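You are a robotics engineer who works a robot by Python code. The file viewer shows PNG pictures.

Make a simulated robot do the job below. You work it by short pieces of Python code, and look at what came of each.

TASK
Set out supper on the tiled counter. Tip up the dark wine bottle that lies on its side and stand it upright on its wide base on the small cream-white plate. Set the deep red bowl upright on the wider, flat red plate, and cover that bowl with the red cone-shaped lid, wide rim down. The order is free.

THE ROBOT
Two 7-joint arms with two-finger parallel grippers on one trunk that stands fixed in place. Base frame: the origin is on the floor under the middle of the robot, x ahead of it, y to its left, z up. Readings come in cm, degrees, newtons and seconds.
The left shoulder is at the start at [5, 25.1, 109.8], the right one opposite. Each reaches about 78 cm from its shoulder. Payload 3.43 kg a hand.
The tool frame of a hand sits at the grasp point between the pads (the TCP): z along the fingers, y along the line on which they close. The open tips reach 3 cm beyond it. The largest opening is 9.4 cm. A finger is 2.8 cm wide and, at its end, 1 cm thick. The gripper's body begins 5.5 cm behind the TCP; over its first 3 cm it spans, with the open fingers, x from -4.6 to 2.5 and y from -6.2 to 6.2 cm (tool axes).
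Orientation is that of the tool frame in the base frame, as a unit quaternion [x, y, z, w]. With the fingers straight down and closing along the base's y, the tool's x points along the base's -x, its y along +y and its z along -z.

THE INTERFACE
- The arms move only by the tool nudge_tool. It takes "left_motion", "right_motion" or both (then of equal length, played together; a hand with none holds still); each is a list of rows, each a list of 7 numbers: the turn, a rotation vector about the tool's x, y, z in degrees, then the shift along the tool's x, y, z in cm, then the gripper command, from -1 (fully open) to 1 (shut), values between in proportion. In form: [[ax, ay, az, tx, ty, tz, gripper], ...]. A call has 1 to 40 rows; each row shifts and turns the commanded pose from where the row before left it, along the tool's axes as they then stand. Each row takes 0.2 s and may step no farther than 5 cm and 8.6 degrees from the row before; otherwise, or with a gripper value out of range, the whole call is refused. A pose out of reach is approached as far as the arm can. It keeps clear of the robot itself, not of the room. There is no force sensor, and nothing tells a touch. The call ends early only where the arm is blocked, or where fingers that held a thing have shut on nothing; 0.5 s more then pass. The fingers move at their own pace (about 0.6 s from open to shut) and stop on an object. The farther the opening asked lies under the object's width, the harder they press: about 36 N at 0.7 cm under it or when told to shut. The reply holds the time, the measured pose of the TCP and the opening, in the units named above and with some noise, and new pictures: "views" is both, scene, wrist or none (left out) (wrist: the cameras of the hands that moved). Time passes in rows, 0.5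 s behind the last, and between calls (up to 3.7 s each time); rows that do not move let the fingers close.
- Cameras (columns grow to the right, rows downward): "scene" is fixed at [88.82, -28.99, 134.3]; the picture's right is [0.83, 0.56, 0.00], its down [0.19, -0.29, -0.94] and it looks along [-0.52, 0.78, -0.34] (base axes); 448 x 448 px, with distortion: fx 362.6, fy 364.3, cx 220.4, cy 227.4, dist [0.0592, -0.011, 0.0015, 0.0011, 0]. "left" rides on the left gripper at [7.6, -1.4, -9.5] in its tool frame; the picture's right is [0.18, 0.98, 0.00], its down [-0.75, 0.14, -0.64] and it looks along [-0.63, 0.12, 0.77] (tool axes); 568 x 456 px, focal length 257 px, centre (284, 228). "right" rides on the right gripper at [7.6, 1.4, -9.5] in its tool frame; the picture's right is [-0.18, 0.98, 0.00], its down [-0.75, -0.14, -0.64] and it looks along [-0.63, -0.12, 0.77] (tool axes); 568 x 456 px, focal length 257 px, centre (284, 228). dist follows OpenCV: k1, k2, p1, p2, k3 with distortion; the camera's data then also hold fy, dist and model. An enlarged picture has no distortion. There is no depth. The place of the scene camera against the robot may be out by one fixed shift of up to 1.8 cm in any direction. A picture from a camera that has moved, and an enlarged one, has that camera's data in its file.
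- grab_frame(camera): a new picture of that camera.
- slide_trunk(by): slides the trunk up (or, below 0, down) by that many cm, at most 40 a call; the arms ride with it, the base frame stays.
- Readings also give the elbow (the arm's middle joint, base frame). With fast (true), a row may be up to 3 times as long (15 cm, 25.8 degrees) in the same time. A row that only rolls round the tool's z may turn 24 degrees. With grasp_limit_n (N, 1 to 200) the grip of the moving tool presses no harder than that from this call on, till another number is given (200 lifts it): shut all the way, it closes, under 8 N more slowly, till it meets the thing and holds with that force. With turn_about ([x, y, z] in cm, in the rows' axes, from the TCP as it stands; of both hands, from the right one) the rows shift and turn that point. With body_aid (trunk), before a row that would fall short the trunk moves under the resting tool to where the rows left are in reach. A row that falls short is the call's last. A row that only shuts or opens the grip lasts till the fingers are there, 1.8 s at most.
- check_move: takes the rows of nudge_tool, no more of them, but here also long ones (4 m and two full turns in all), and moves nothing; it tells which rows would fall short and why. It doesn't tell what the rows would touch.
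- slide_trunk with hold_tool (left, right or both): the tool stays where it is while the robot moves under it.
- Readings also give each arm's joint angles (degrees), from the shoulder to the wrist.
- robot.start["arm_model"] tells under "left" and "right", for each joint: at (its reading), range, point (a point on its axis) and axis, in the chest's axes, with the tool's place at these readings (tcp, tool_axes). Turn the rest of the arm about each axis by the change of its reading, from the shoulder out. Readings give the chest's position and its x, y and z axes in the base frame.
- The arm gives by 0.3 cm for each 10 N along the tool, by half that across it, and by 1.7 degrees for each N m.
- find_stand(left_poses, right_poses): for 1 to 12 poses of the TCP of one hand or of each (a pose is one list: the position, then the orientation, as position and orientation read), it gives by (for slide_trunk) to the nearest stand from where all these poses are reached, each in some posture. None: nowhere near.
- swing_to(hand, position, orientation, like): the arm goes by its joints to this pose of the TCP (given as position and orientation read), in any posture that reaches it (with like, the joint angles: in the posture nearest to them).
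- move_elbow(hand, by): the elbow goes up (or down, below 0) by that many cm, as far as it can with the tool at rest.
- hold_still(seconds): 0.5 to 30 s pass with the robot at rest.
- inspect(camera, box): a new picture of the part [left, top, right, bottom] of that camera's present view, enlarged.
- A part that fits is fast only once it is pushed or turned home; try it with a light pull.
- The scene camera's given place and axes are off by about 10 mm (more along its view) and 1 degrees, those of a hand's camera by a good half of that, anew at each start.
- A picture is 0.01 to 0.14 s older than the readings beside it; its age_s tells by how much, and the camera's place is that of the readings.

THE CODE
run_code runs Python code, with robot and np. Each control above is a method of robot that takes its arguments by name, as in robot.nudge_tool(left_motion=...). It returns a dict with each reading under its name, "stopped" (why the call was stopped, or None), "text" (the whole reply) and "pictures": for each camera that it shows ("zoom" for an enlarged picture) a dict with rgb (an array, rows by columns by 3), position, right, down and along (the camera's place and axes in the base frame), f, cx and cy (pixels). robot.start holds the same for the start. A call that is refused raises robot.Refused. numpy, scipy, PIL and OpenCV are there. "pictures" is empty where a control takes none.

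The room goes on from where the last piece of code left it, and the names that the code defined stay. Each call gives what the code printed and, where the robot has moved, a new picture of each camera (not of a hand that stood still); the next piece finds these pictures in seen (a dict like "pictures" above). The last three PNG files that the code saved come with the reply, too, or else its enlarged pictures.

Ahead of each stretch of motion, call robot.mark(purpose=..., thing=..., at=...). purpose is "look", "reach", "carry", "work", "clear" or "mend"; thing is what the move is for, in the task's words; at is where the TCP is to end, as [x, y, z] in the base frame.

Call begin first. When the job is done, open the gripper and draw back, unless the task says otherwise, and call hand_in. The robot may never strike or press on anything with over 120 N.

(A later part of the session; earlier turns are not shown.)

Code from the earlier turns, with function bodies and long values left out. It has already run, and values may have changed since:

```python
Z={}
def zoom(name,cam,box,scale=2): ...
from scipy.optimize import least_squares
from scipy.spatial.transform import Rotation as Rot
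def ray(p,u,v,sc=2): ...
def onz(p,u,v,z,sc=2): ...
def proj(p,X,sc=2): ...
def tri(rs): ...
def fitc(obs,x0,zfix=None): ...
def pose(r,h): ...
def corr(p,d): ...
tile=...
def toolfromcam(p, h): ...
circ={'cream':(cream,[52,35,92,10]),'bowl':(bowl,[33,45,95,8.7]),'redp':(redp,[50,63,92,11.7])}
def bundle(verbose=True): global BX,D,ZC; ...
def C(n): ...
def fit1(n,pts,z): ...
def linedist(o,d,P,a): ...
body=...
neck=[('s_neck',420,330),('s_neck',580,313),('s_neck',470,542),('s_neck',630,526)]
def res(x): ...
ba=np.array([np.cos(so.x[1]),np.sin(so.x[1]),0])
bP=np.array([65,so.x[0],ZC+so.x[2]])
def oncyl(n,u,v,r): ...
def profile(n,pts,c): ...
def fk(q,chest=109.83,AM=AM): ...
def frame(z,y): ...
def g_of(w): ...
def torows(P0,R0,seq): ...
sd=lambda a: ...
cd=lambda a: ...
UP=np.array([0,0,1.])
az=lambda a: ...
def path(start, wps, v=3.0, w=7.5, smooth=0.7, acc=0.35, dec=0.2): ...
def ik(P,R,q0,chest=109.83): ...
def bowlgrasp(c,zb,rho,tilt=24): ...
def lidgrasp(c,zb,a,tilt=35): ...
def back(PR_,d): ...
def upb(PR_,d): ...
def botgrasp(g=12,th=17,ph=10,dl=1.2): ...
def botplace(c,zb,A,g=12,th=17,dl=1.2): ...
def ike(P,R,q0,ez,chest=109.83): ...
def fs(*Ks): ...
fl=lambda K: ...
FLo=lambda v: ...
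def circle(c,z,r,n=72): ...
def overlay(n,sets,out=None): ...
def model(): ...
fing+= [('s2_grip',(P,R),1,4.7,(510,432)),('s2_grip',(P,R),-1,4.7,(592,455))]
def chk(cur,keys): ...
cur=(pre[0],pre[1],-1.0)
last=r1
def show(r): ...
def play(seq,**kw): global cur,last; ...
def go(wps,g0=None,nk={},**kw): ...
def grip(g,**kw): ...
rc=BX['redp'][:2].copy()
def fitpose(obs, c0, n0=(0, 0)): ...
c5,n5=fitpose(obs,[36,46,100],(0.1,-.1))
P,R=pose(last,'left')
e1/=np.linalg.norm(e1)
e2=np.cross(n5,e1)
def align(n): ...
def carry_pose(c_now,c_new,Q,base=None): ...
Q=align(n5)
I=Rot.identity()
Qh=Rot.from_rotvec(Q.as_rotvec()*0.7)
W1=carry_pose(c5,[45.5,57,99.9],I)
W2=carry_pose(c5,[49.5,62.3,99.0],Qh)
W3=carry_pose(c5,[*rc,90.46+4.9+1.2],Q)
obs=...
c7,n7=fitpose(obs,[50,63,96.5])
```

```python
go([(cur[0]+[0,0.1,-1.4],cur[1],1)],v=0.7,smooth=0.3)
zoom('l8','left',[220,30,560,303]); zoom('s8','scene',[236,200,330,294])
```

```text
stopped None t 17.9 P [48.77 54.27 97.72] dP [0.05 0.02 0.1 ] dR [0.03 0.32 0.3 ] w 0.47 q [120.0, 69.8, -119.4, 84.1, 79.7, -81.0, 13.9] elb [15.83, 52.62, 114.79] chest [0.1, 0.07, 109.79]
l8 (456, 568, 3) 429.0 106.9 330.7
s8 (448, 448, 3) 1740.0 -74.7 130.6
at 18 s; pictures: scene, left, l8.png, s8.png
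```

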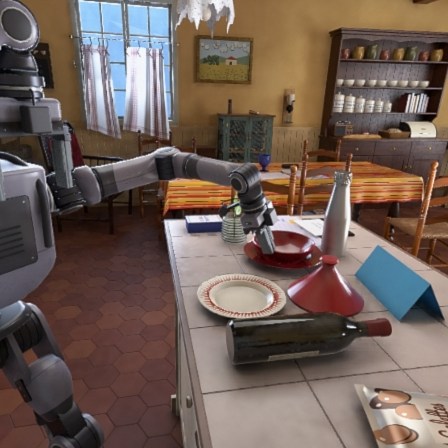

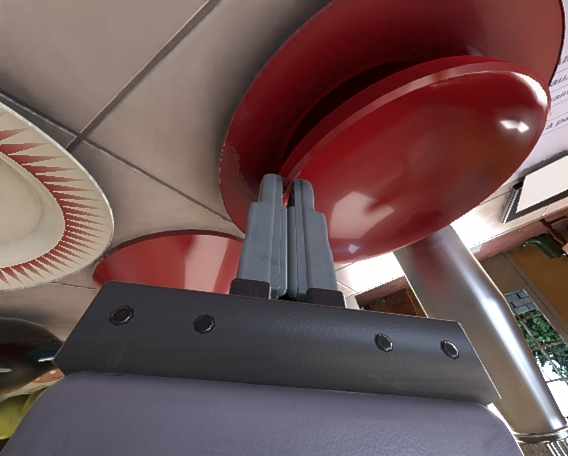

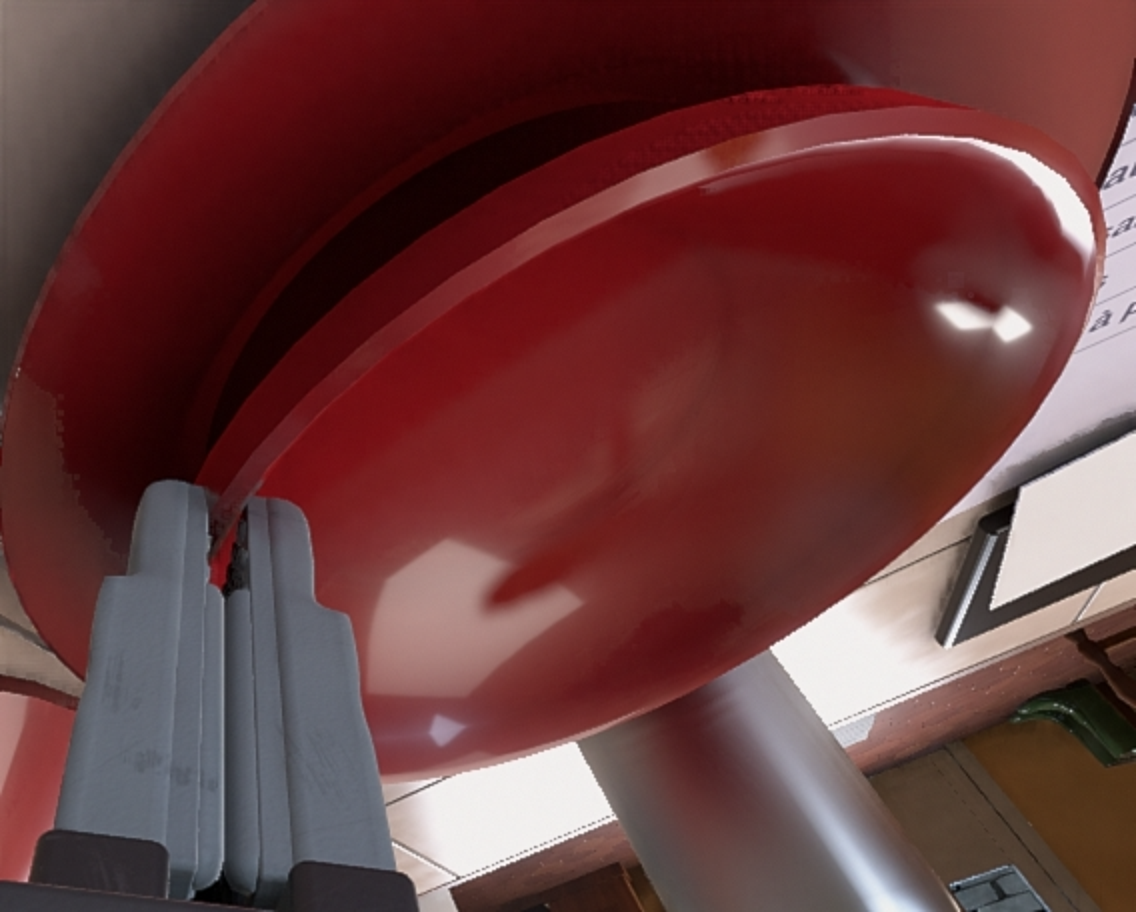

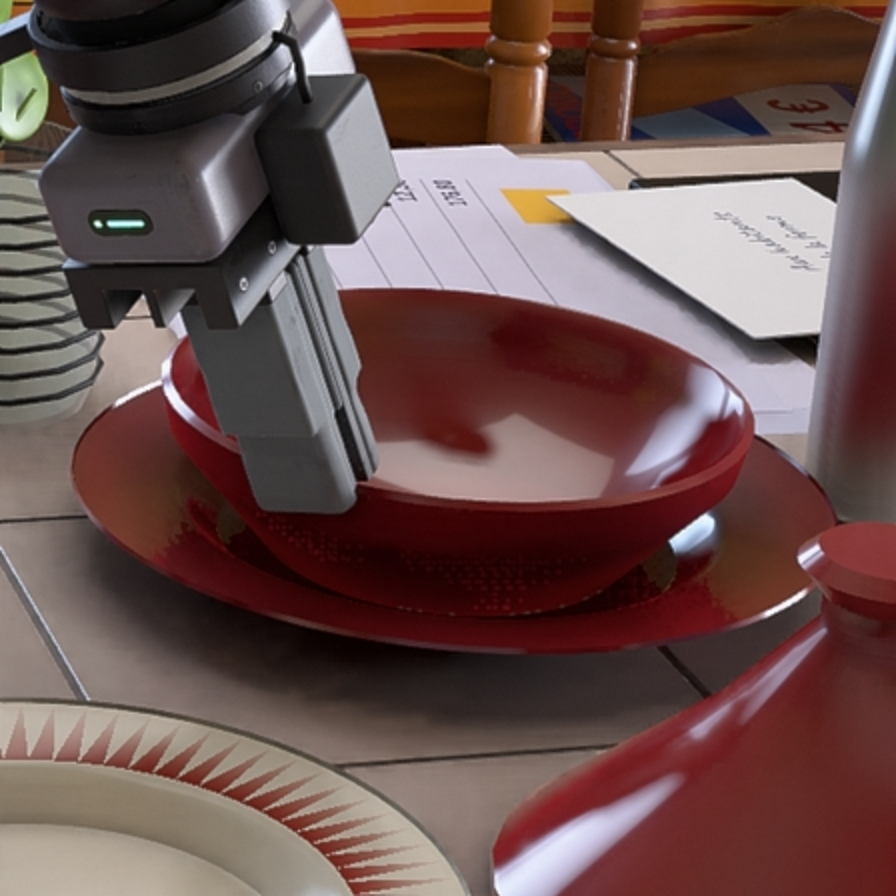

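```python
print('lid bottom',fit1('s_lid',[(82,560),(100,598),(145,643),(205,682),(280,716),(680,762),(760,742),(812,705),(833,660)],ZC))
lc=fit1('s_lid',[(82,560),(100,598),(145,643),(205,682),(280,716),(680,762),(760,742),(812,705),(833,660)],ZC)[0][:2]
profile('s_lid',[(421,172),(580,190),(398,187),(596,208),(424,226),(558,240),(422,246),(557,266)],lc)
G3=fl(lidgrasp(lc,90.0,22)); pre3=back(G3,5)
up1=back(cur,4)
print(chk(cur,[up1,pre3,G3]))
robot.mark(purpose='clear',thing='deep red bowl',at=FLo(up1[0]))
grip(g_of(2.6))
robot.mark(purpose='reach',thing='red cone-shaped lid',at=FLo(G3[0]))
go([(*up1,g_of(2.6),2.0),(*pre3,g_of(6.8))],v=3.0,smooth=0.9)
zoom('l9','left',[130,40,450,297]); zoom('s9','scene',[236,200,330,294]); zoom('s9b','scene',[275,200,375,300])
```

```text
lid bottom (array([67.27, 48.57,  8.67]), array([-0.03,  0.05,  0.03, -0.01, -0.06, -0.05,  0.09,  0.04, -0.07]))
(421, 172) r 1.71 z 99.81
(580, 190) r 1.75 z 99.94
(398, 187) r 2.17 z 99.37
(596, 208) r 2.14 z 99.57
(424, 226) r 1.49 z 98.49
(558, 240) r 1.43 z 98.65
(422, 246) r 1.48 z 97.99
(557, 266) r 1.49 z 98.01
every row is in reach
stopped None t 18.7 P [48.78 54.29 97.74] dP [0.06 0.04 0.12] dR [0.14 0.21 0.27] w 2.54 q [119.9, 69.8, -119.3, 84.0, 79.8, -80.9, 13.8] elb [15.83, 52.62, 114.79] chest [0.08, 0.05, 109.79]
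stopped None t 21.7 P [ 63.91  47.1  105.2 ] dP [ 0.1  -0.07  0.02] dR [-0.2   0.09  0.06] w 6.76 q [113.7, 46.8, -111.8, 58.1, 86.6, -65.4, 34.3] elb [25.0, 45.62, 117.79] chest [-0.05, -0.13, 109.74]
l9 (456, 568, 3) 455.8 273.4 333.6
s9 (448, 448, 3) 1740.0 -74.7 130.6
s9b (448, 448, 3) 1638.7 -244.2 123.0
at 22 s; pictures: scene, left, l9.png, s9.png, s9b.png
```

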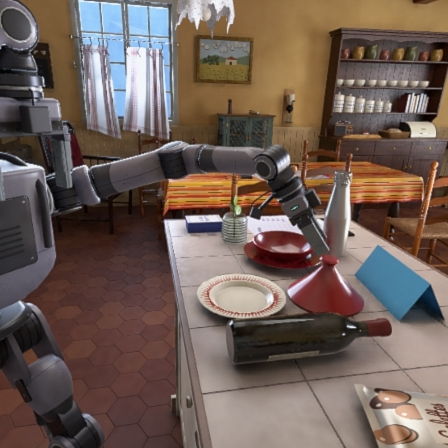

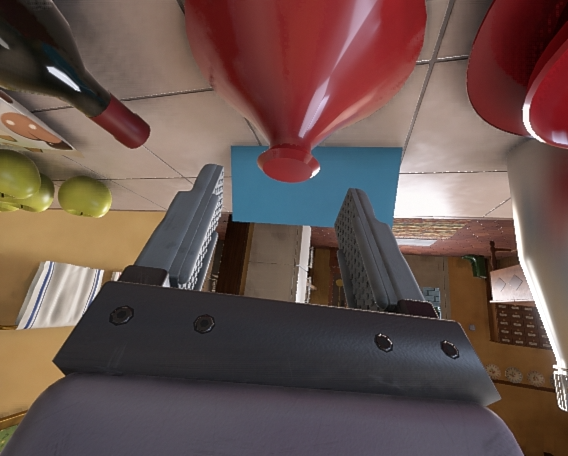

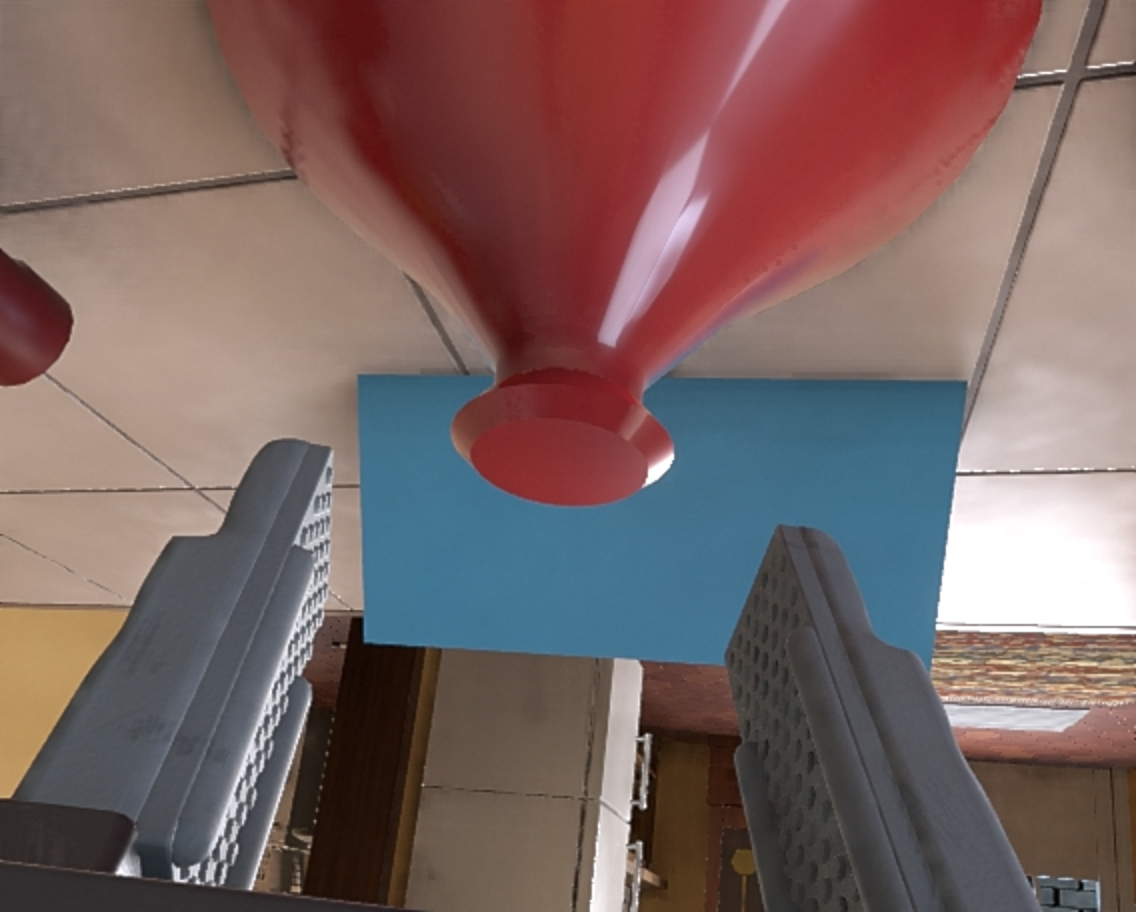

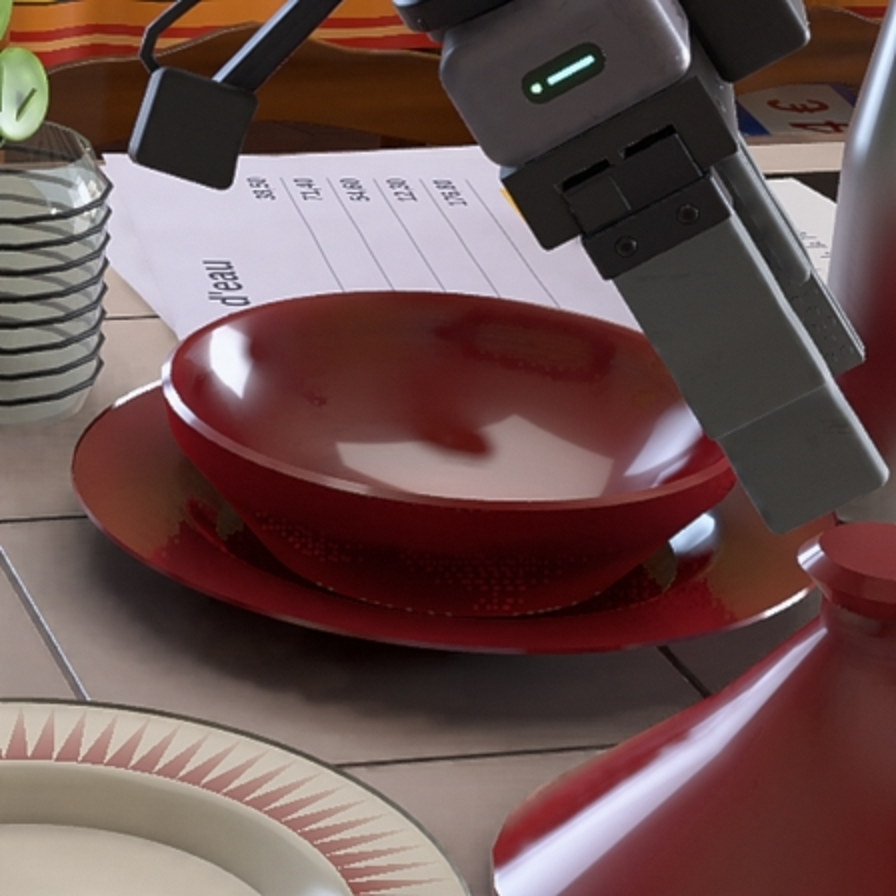

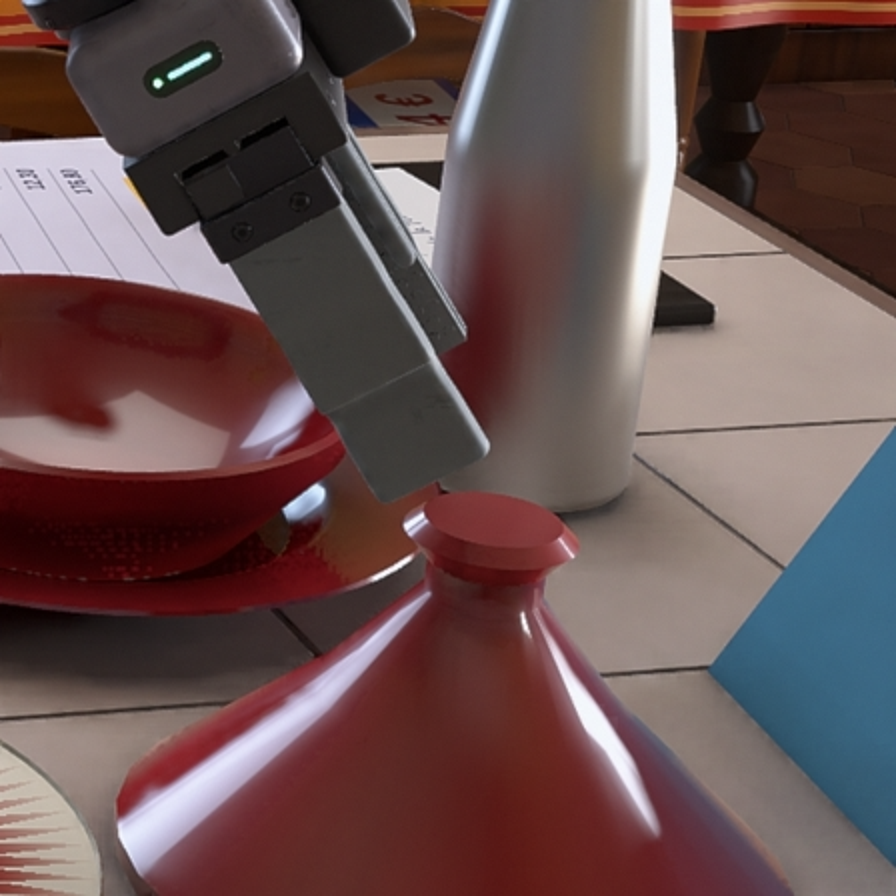

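```python
r9=last; P9=pose(r9,'left'); hw=r9['left_grip_width']/2
circ['knobtop']=({'s_lid':[(421,172),(580,190),(495,150),(510,211),(450,154),(550,166),(450,200)],
 'l9':[(471,452),(648,472),(560,418),(565,506),(500,426),(620,438),(500,489),(620,498)]},[67.3,48.6,99.9,1.7])
fing+=[('s9b',P9,-1,hw,(467,340)),('l9',P9,1,hw,(780,524)),('l9',P9,-1,hw,(724,655)),('l9',P9,1,-hw,(332,447))]
tile['cardA']={'s_bottle':(673,127),'l9':(967,381),'l2_pl':(967,746)}
tile['cardB']={'s_right':(635,842),'l9':(358,374),'r_wide':(1024,523)}
tile['J2']={'l_all':(626,752),'l9':(1074,74),'l2_pl':(893,672)}
bundle(False)
zoom('l9w','left',[0,0,568,456])
lc=BX['knobtop'][:2]
print(fit1('s_lid',[(82,560),(100,598),(145,643),(205,682),(280,716),(680,762),(760,742),(812,705),(833,660)],ZC)[0])
profile('l9',[(451,432),(675,458),(496,378),(644,392),(494,358),(648,380),(420,282),(780,305)],lc)
overlay('l9w',model()+[circle(lc,ZC,8.67),circle([49.95,63.05],95.3,8.73),[bP+t*ba+UP*.13 for t in np.linspace(-6,23.94,30)]])
```

```text
cam [[-0.44  0.33  1.03  0.48  0.65 -1.27]
 [-0.04 -0.44 -0.09 -0.24 -0.58 -0.37]
 [-0.02 -0.04  0.14 -0.27  0.18  1.15]]
w,tip,zc [ 1.37  2.99 89.93] [0.03 0.06 0.09]
E1 [37.18 32.36] [0.07 0.07]
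E2 [49.24 20.25] [0.1  0.08]
E3 [61.37  8.18] [0.15 0.09]
Em1 [13.02 56.43] [0.1  0.13]
cardA [70.02 64.79] [0.11 0.13]
cardB [83.24 48.46] [0.15 0.1 ]
J2 [61.83 57.  ] [0.08 0.09]
knob [44.36 26.35 63.83] [0.14 0.15 0.25]
cream [52.4  35.23 91.94 10.02] [0.09 0.08 0.09 0.04]
bowl [33.28 44.92 94.75  8.74] [0.08 0.12 0.09 0.05]
redp [49.98 63.17 92.12 11.49] [0.1  0.13 0.09 0.05]
bowl_in [33.22 44.89 94.86  8.39] [0.07 0.08 0.09 0.05]
cream_well [52.4  35.28 90.4   5.95] [0.11 0.08 0.1  0.04]
knobtop [67.41 48.77 99.9   1.72] [0.13 0.1  0.08 0.04]
l9w (456, 568, 3) 256.9 284.0 228.0
[67.33 48.81  8.71]
(451, 432) r 2.12 z 99.62
(675, 458) r 2.23 z 99.60
(496, 378) r 1.42 z 98.24
(644, 392) r 1.52 z 98.16
(494, 358) r 1.51 z 97.82
(648, 380) r 1.58 z 97.89
(420, 282) r 3.16 z 96.66
(780, 305) r 4.02 z 96.46
at 22 s; pictures: l9w.png
```

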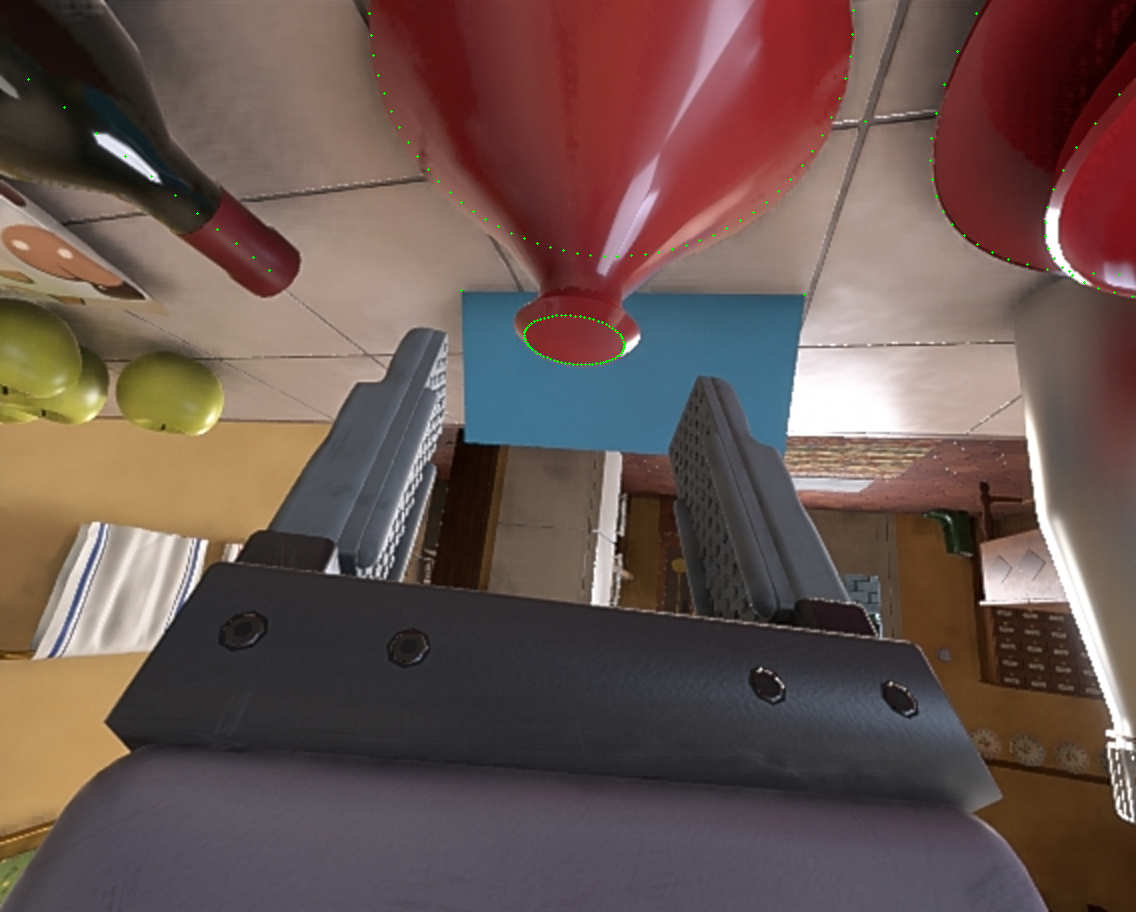

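```python
lc=np.array([67.38,48.8])
G3=fl(lidgrasp(lc,89.95,22))
go([(*G3,g_of(6.2))],v=2.0)
zoom('s10a','scene',[295,230,365,300])
grip(1.0)
zoom('l10','left',[0,0,568,456]); zoom('s10','scene',[280,240,370,330])
```

```text
stopped None t 23.3 P [ 66.46  48.4  101.08] dP [-0.11 -0.07  0.04] dR [ 0.09  0.19 -0.13] w 6.32 q [105.7, 42.1, -109.6, 46.0, 88.9, -60.2, 28.2] elb [27.65, 44.1, 114.91] chest [-0.05, -0.13, 109.74]
s10a (448, 448, 3) 2343.4 -478.1 -16.2
stopped None t 24.5 P [ 66.46  48.39 101.09] dP [-0.11 -0.08  0.05] dR [ 0.09  0.16 -0.15] w 4.17 q [105.7, 42.1, -109.5, 46.1, 88.9, -60.2, 28.3] elb [27.65, 44.1, 114.91] chest [-0.05, -0.13, 109.74]
l10 (456, 568, 3) 256.9 284.0 228.0
s10 (448, 448, 3) 1826.2 -297.5 -62.3
at 25 s; pictures: scene, left, s10a.png, l10.png, s10.png
```

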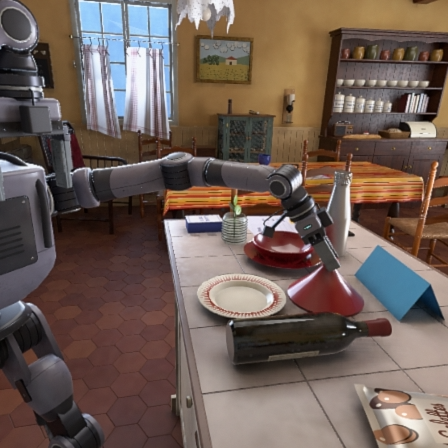

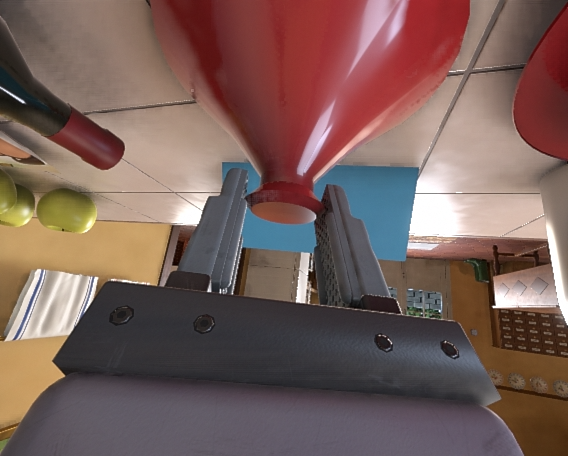

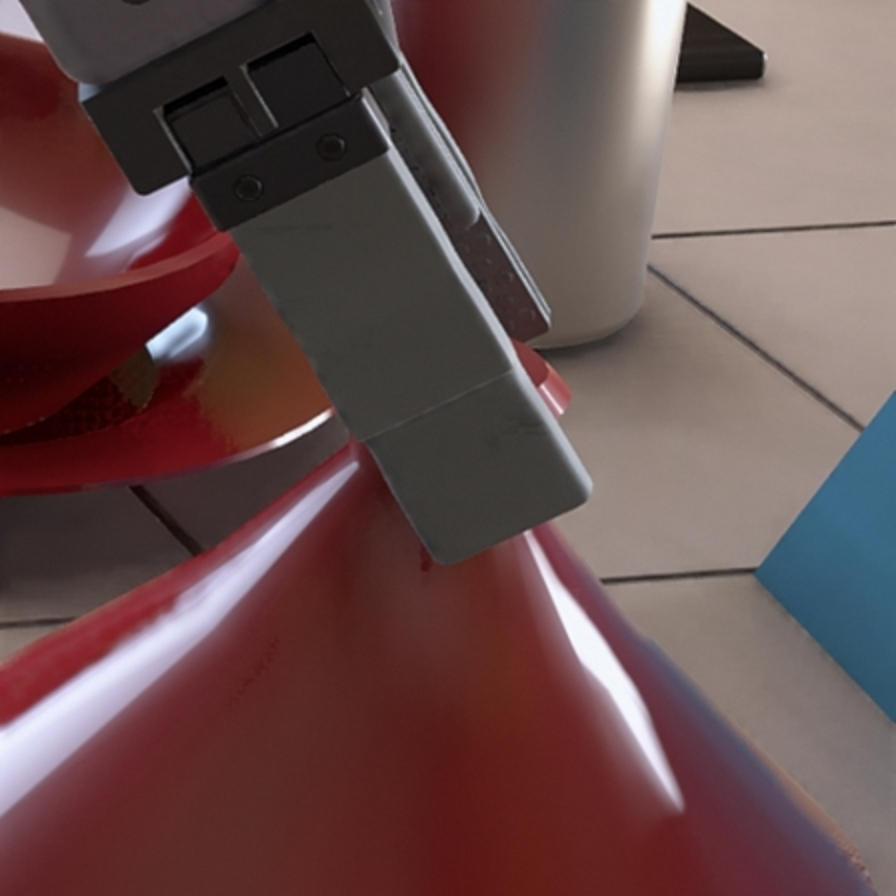

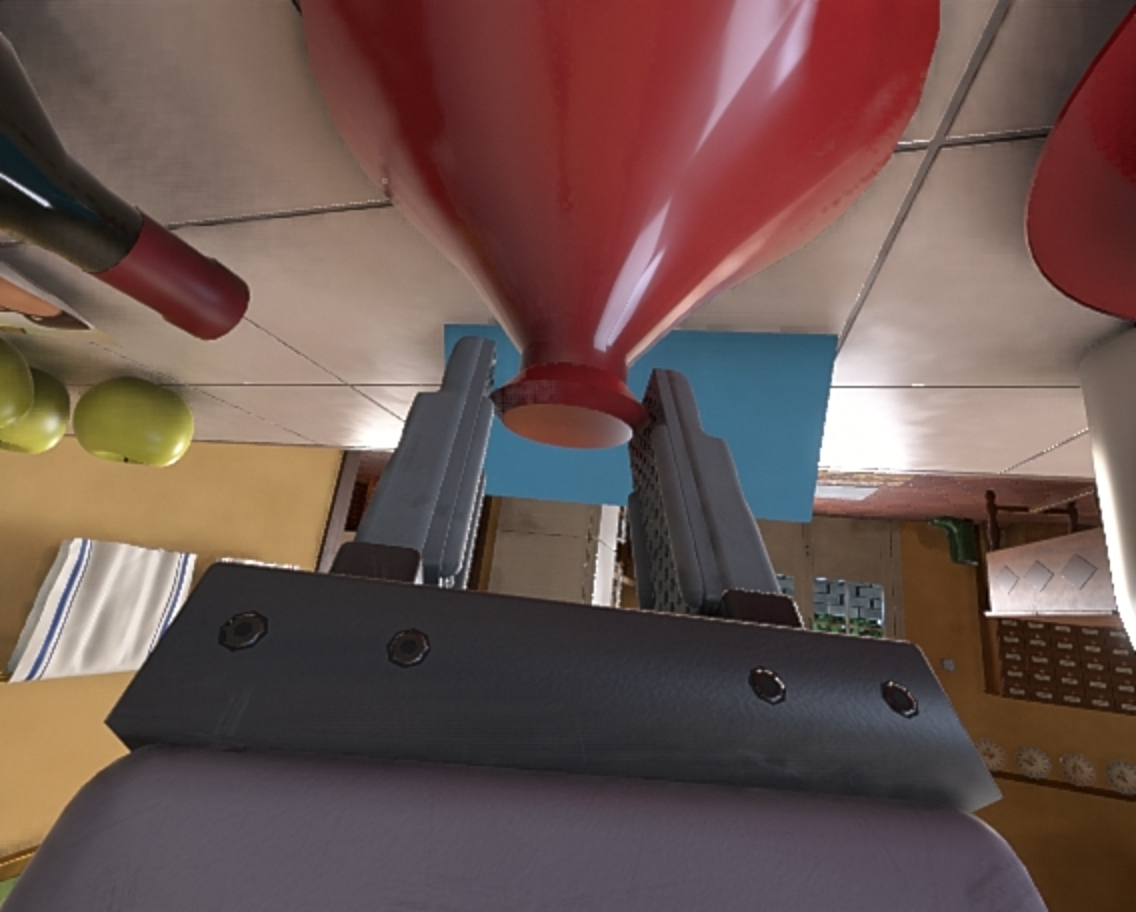

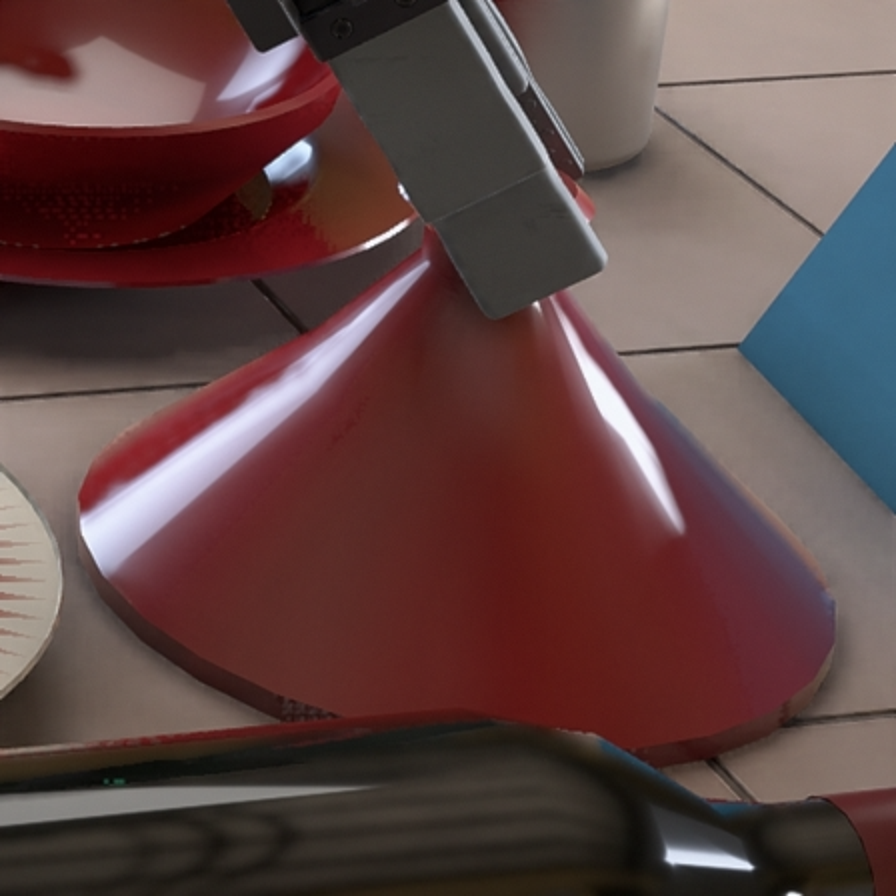

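```python
P10=pose(last,'left')
obsB=[('s9',8.39,0,[(400,491),(500,501),(600,500),(700,472),(176,378),(300,468),(230,436)]),
('s9',8.73,-.1,[(400,290),(550,308),(620,326),(162,375),(250,306)]),
('l9w',8.73,-.1,[(1045,222),(1058,262),(1090,287),(1125,296)])]
cB,nB=fitpose(obsB,[50,63,95.3])
G4=(cur[0]+[cB[0]-lc[0],cB[1]-lc[1],5.4],cur[1])
W=[(cur[0]+[-0.3,0.2,5],cur[1],1,2.0),(cur[0]+[-2.5,2,8.2],cur[1],1,2.4),(G4[0]+[2.5,-2,2.8],cur[1],1,2.4),(G4[0]+UP*1.5,cur[1],1,1.6)]
print(chk(cur,W))
robot.mark(purpose='carry',thing='red cone-shaped lid',at=FLo(G4[0]))
go(W,acc=0.25)
zoom('l11','left',[0,0,568,456]); zoom('s11','scene',[236,180,330,274])
```

```text
c [49.98 63.05 95.34] n [ 0.001 -0.003  1.   ] tilt 0.2 rms 0.061
every row is in reach
stopped None t 28.4 P [ 49.27  62.88 107.88] dP [ 0.1   0.16 -0.06] dR [ 0.02 -0.08 -0.13] w 4.17 q [127.1, 77.2, -109.5, 72.0, 83.0, -74.5, 15.6] elb [11.94, 53.71, 114.42] chest [0.01, 0.06, 109.68]
l11 (456, 568, 3) 256.9 284.0 228.0
s11 (448, 448, 3) 1738.5 -74.4 225.8
at 28 s; pictures: scene, left, l11.png, s11.png
```

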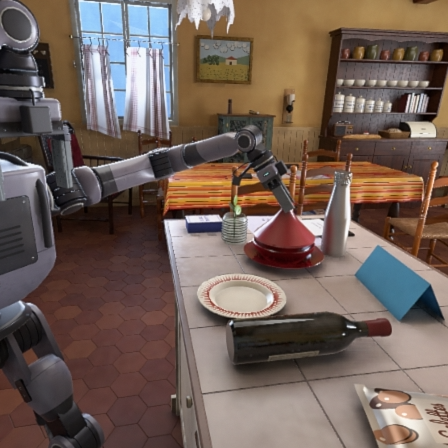

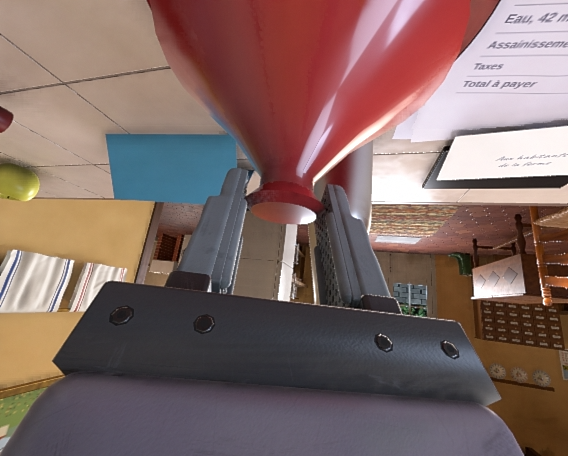

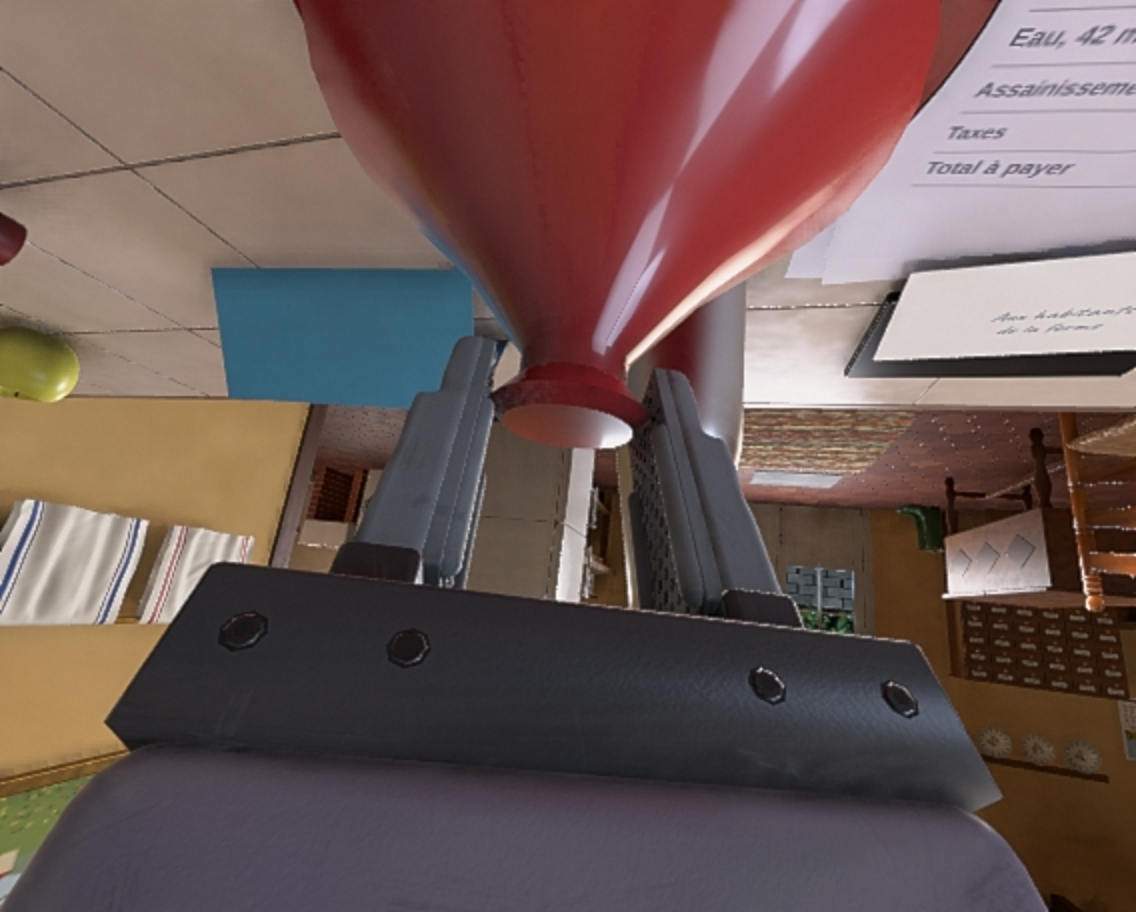

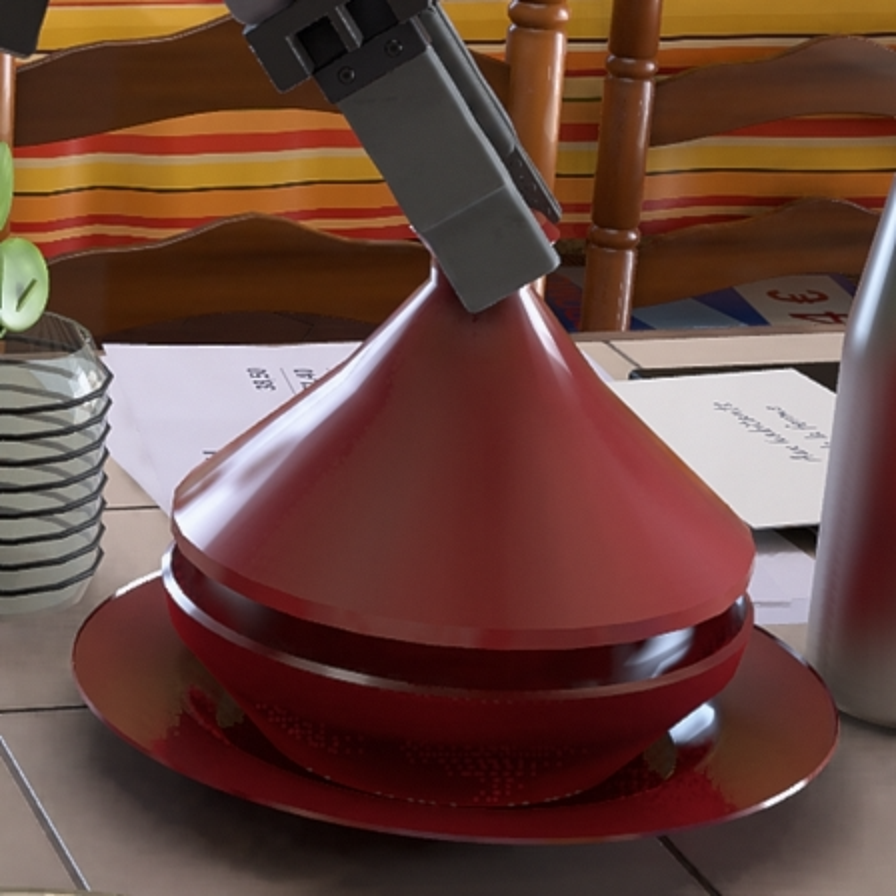

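```python
lidpts=[(173,535),(185,557),(222,586),(285,613),(360,634),(440,646),(520,650),(600,648),(670,638),(720,617),(748,588)]
for z in (96.62,96.72,96.82): print(z,fit1('s11',lidpts,z))
for z in (95.24,95.34): print(z,fit1('s11',[(163,578),(180,606),(230,644),(300,671),(400,692),(500,701),(600,699),(690,678),(745,636),(754,615)],z))
fitpose([('l8',*obs[0][1:]),('l8',*obs[1][1:])],[50,63,95.3])
P11=pose(last,'left')
print('lid by arm',P11[0]+(P11[1]*P10[1].inv()).apply(np.r_[lc,ZC]-P10[0]))
zoom('s11b','scene',[250,215,320,285])
overlay('l11',model())
```

```text
96.62 (array([49.97, 63.04,  8.64]), array([-0.02,  0.02,  0.04, -0.02,  0.01, -0.04, -0.09,  0.01,  0.13,
        0.03, -0.08]))
96.72 (array([50.07, 62.79,  8.61]), array([-0.02,  0.02,  0.04, -0.02,  0.01, -0.04, -0.09,  0.01,  0.13,
        0.03, -0.08]))
96.82 (array([50.18, 62.55,  8.59]), array([-0.02,  0.02,  0.04, -0.02,  0.01, -0.04, -0.09,  0.01,  0.13,
        0.03, -0.08]))
95.24 (array([50.02, 62.78,  8.75]), array([-0.01, -0.04,  0.07,  0.04, -0.06, -0.06,  0.07,  0.02, -0.07,
        0.05]))
95.34 (array([50.12, 62.54,  8.72]), array([-0.01, -0.04,  0.07,  0.04, -0.06, -0.06,  0.07,  0.02, -0.07,
        0.05]))
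c [49.9  63.25 95.35] n [-0.001 -0.01   1.   ] tilt 0.6 rms 0.030
lid by arm [50.22752841 63.31939051 96.72893268]
s11b (448, 448, 3) 2335.4 -190.0 79.7
at 28 s; pictures: s11b.png, l11.png
```

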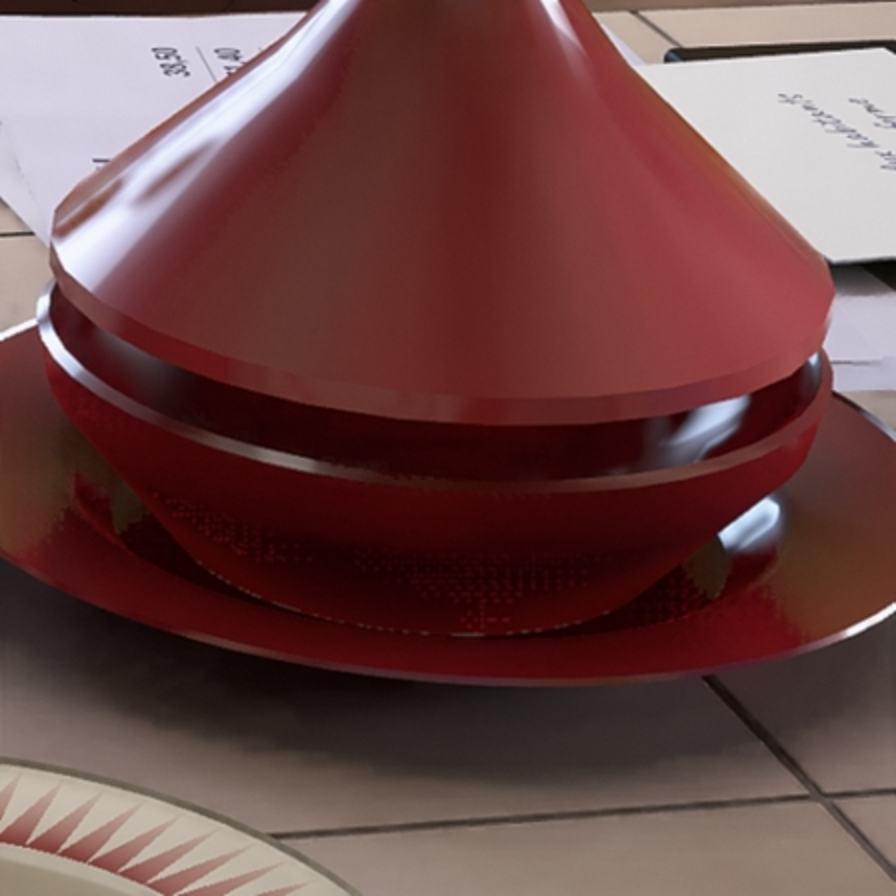

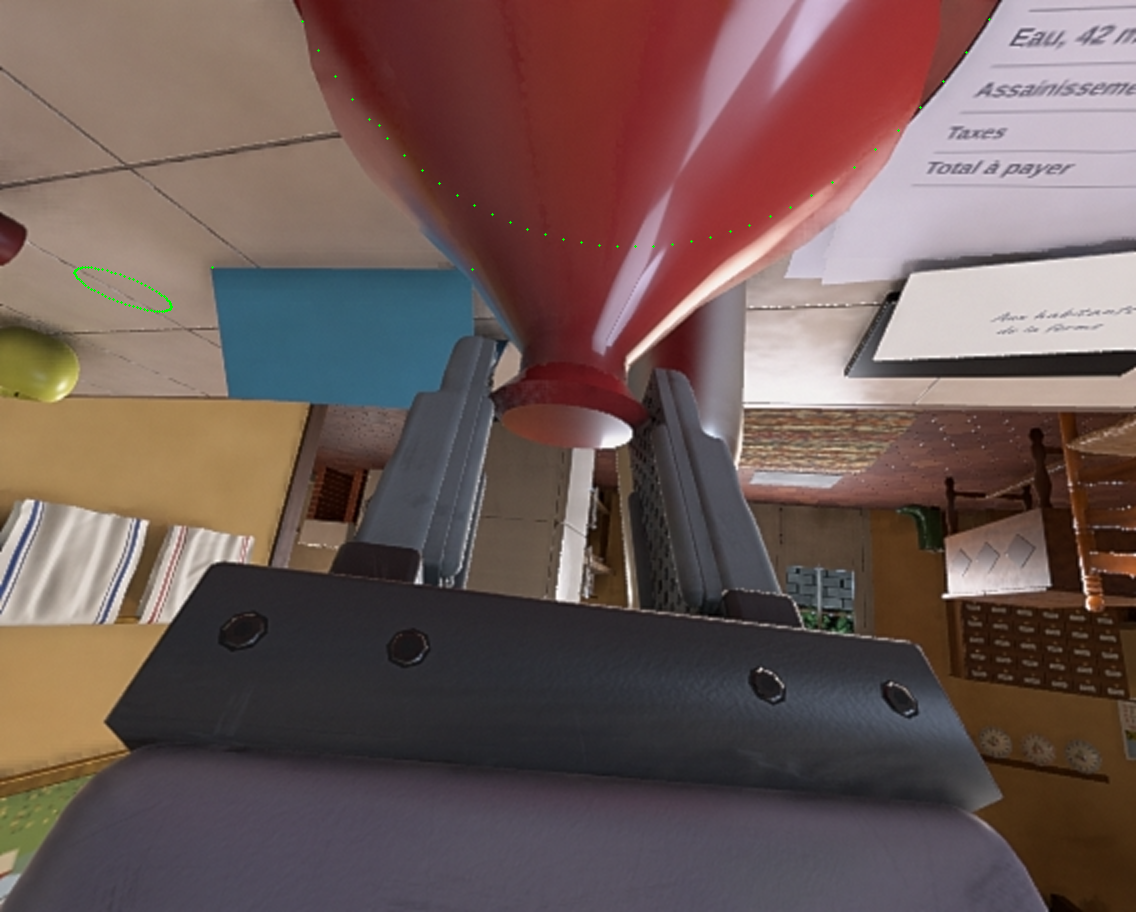

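```python
go([(cur[0]+[-0.06,-0.03,-1.5],cur[1],1)],v=0.6,smooth=0.3)
zoom('l12','left',[0,0,568,456]); zoom('s12','scene',[250,215,320,285])
```

```text
stopped None t 29.8 P [ 49.14  62.66 106.42] dP [ 0.03 -0.03 -0.02] dR [-0.01 -0.07 -0.24] w 4.17 q [125.6, 78.4, -109.7, 73.5, 82.7, -72.8, 16.4] elb [11.81, 53.93, 113.54] chest [0.01, 0.03, 109.69]
l12 (456, 568, 3) 256.9 284.0 228.0
s12 (448, 448, 3) 2335.4 -190.0 79.7
at 30 s; pictures: scene, left, l12.png, s12.png
```

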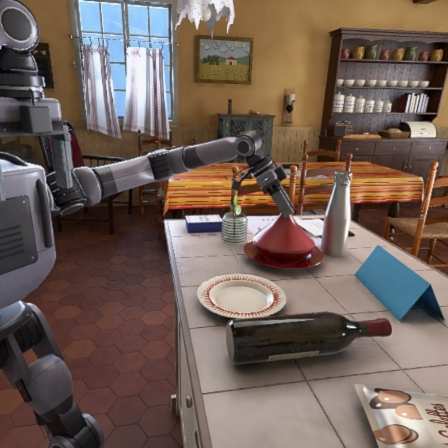

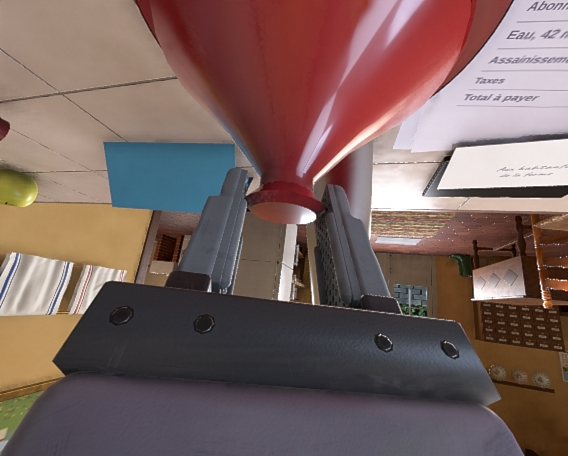

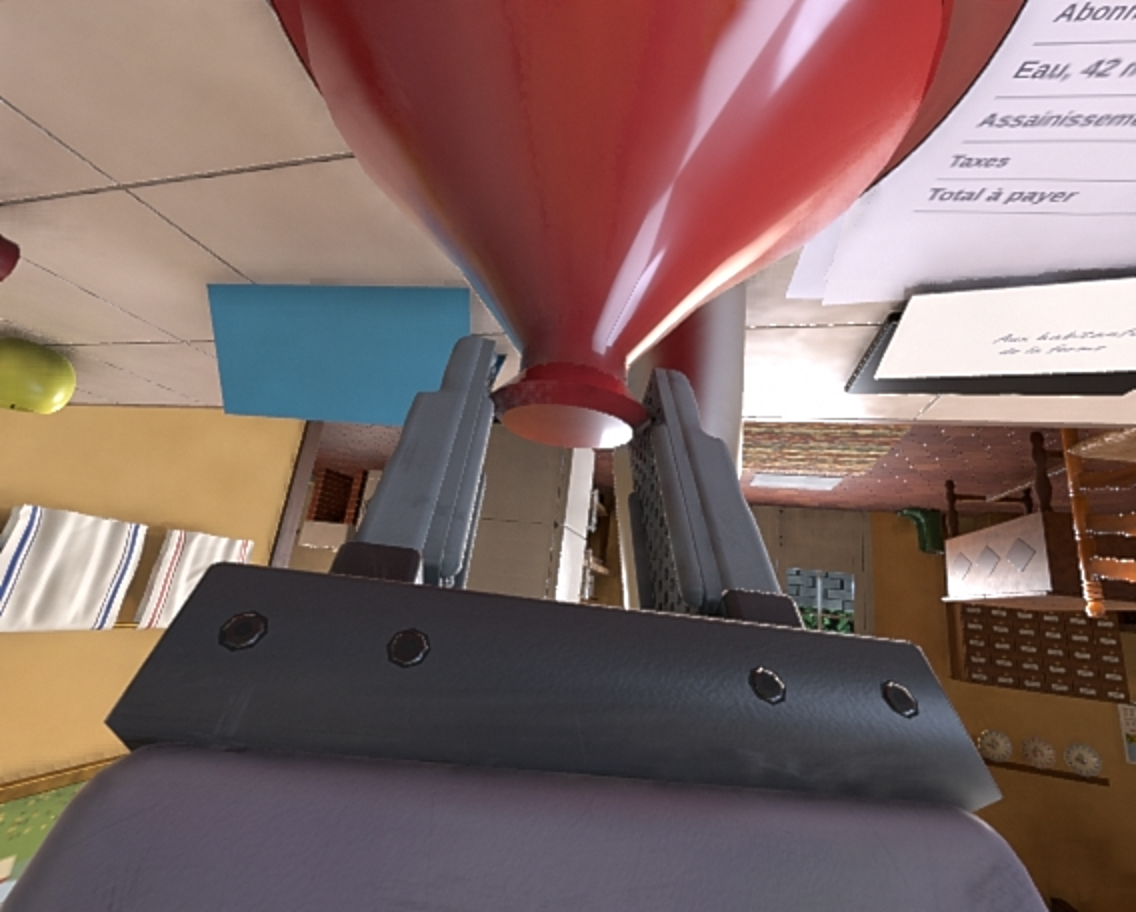

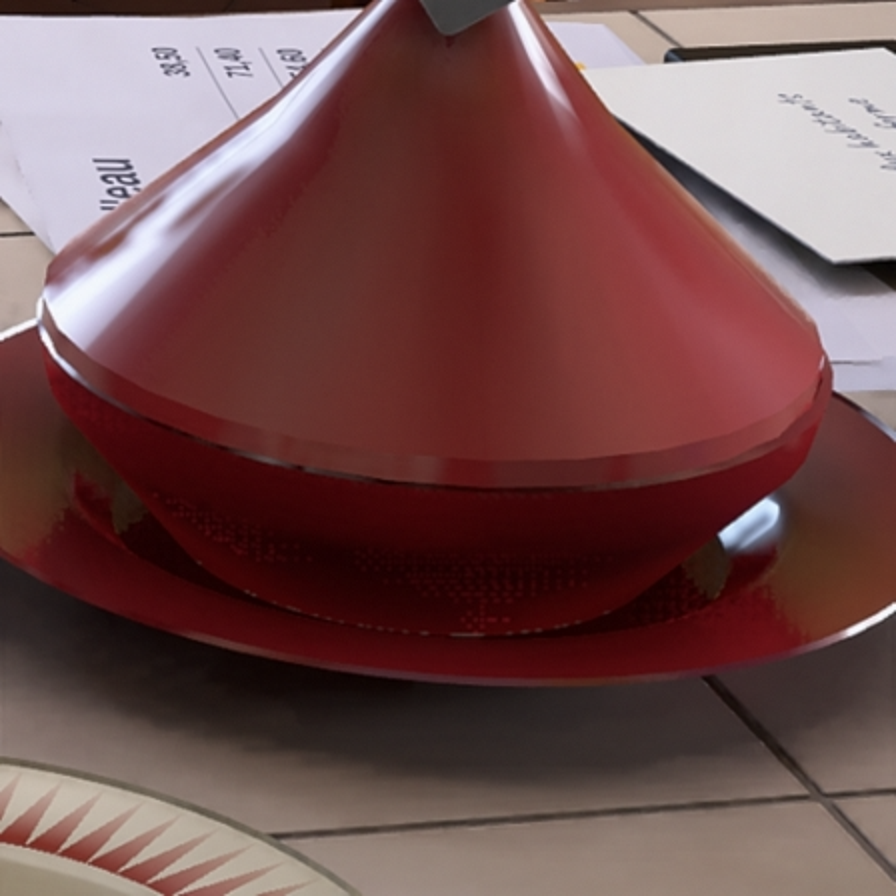

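```python
neck2=neck+[('l9w',224,188),('l9w',180,236),('l9w',265,222),('l9w',225,268),('l10',142,211),('l10',96,274),('l10',200,254),('l10',160,314)]
def res(x):
    a=np.array([np.cos(x[1]),np.sin(x[1]),0]); P=np.array([65,x[0],ZC+x[2]])
    return [linedist(*ray(C(n),u,v),P,a)-x[2] for n,u,v in body]+[linedist(*ray(C(n),u,v),P,a)-x[3] for n,u,v in neck2]
so=least_squares(res,[21.4,0.78,3.7,1.5]); print(so.x,np.degrees(so.x[1]),so.fun.round(2))
ba=np.array([np.cos(so.x[1]),np.sin(so.x[1]),0]); bP=np.array([65,so.x[0],ZC+so.x[2]]); bR=so.x[2]
sb=oncyl('s_low',385,280,3.3); bbase=bP+sb*ba; bn=np.cross(ba,UP); print(sb,bbase,oncyl('s_neck',788,440,1.5))
up4=back(cur,4.5)
def lowtip(K,w=9.4): return min((K[0]+K[1].apply([x,y*(w/2+1),3]))[2] for x in(-1.37,1.37) for y in(-1,1))-ZC
for th,ph in [(10,10),(12,10),(14,10),(15,10),(17,10),(17,8),(18,6),(20,5),(14,12),(12,13)]:
    K=botgrasp(12,th,ph,1.2); W_=back(K,19)[0]
    print(th,ph,'d %.1f'%np.linalg.norm(W_-[5,25.1,109.7]),'tip %.2f'%lowtip(K),chk(cur,[up4,back(K,9),K])[:150])
```

```text
[21.54592637  0.78207717  3.70417306  1.46701562] 44.80972127269609 [-0.02  0.04  0.07  0.03 -0.02 -0.02  0.   -0.01 -0.02 -0.01  0.02  0.05
  0.12  0.03 -0.01 -0.    0.01  0.06  0.08 -0.01 -0.03  0.06 -0.04  0.01
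 -0.12 -0.04  0.03]
-6.2 [60.60140273 17.1764479  93.63882783] 24.03
10 10 d 59.3 tip 0.73 left hand would fall short: row 3 (row 3: the arm is stretched; short by 3.1 cm and 0.0 degrees; no clear posture reaches the last pose from here; it 
12 10 d 58.8 tip 0.70 every row is in reach
14 10 d 58.3 tip 0.67 every row is in reach
15 10 d 58.1 tip 0.65 every row is in reach
17 10 d 57.7 tip 0.62 every row is in reach
17 8 d 58.1 tip 0.81 every row is in reach
18 6 d 58.4 tip 0.98 every row is in reach
20 5 d 58.2 tip 1.06 every row is in reach
14 12 d 57.9 tip 0.49 every row is in reach
12 13 d 58.1 tip 0.43 every row is in reach
at 30 s; pictures: scene
```

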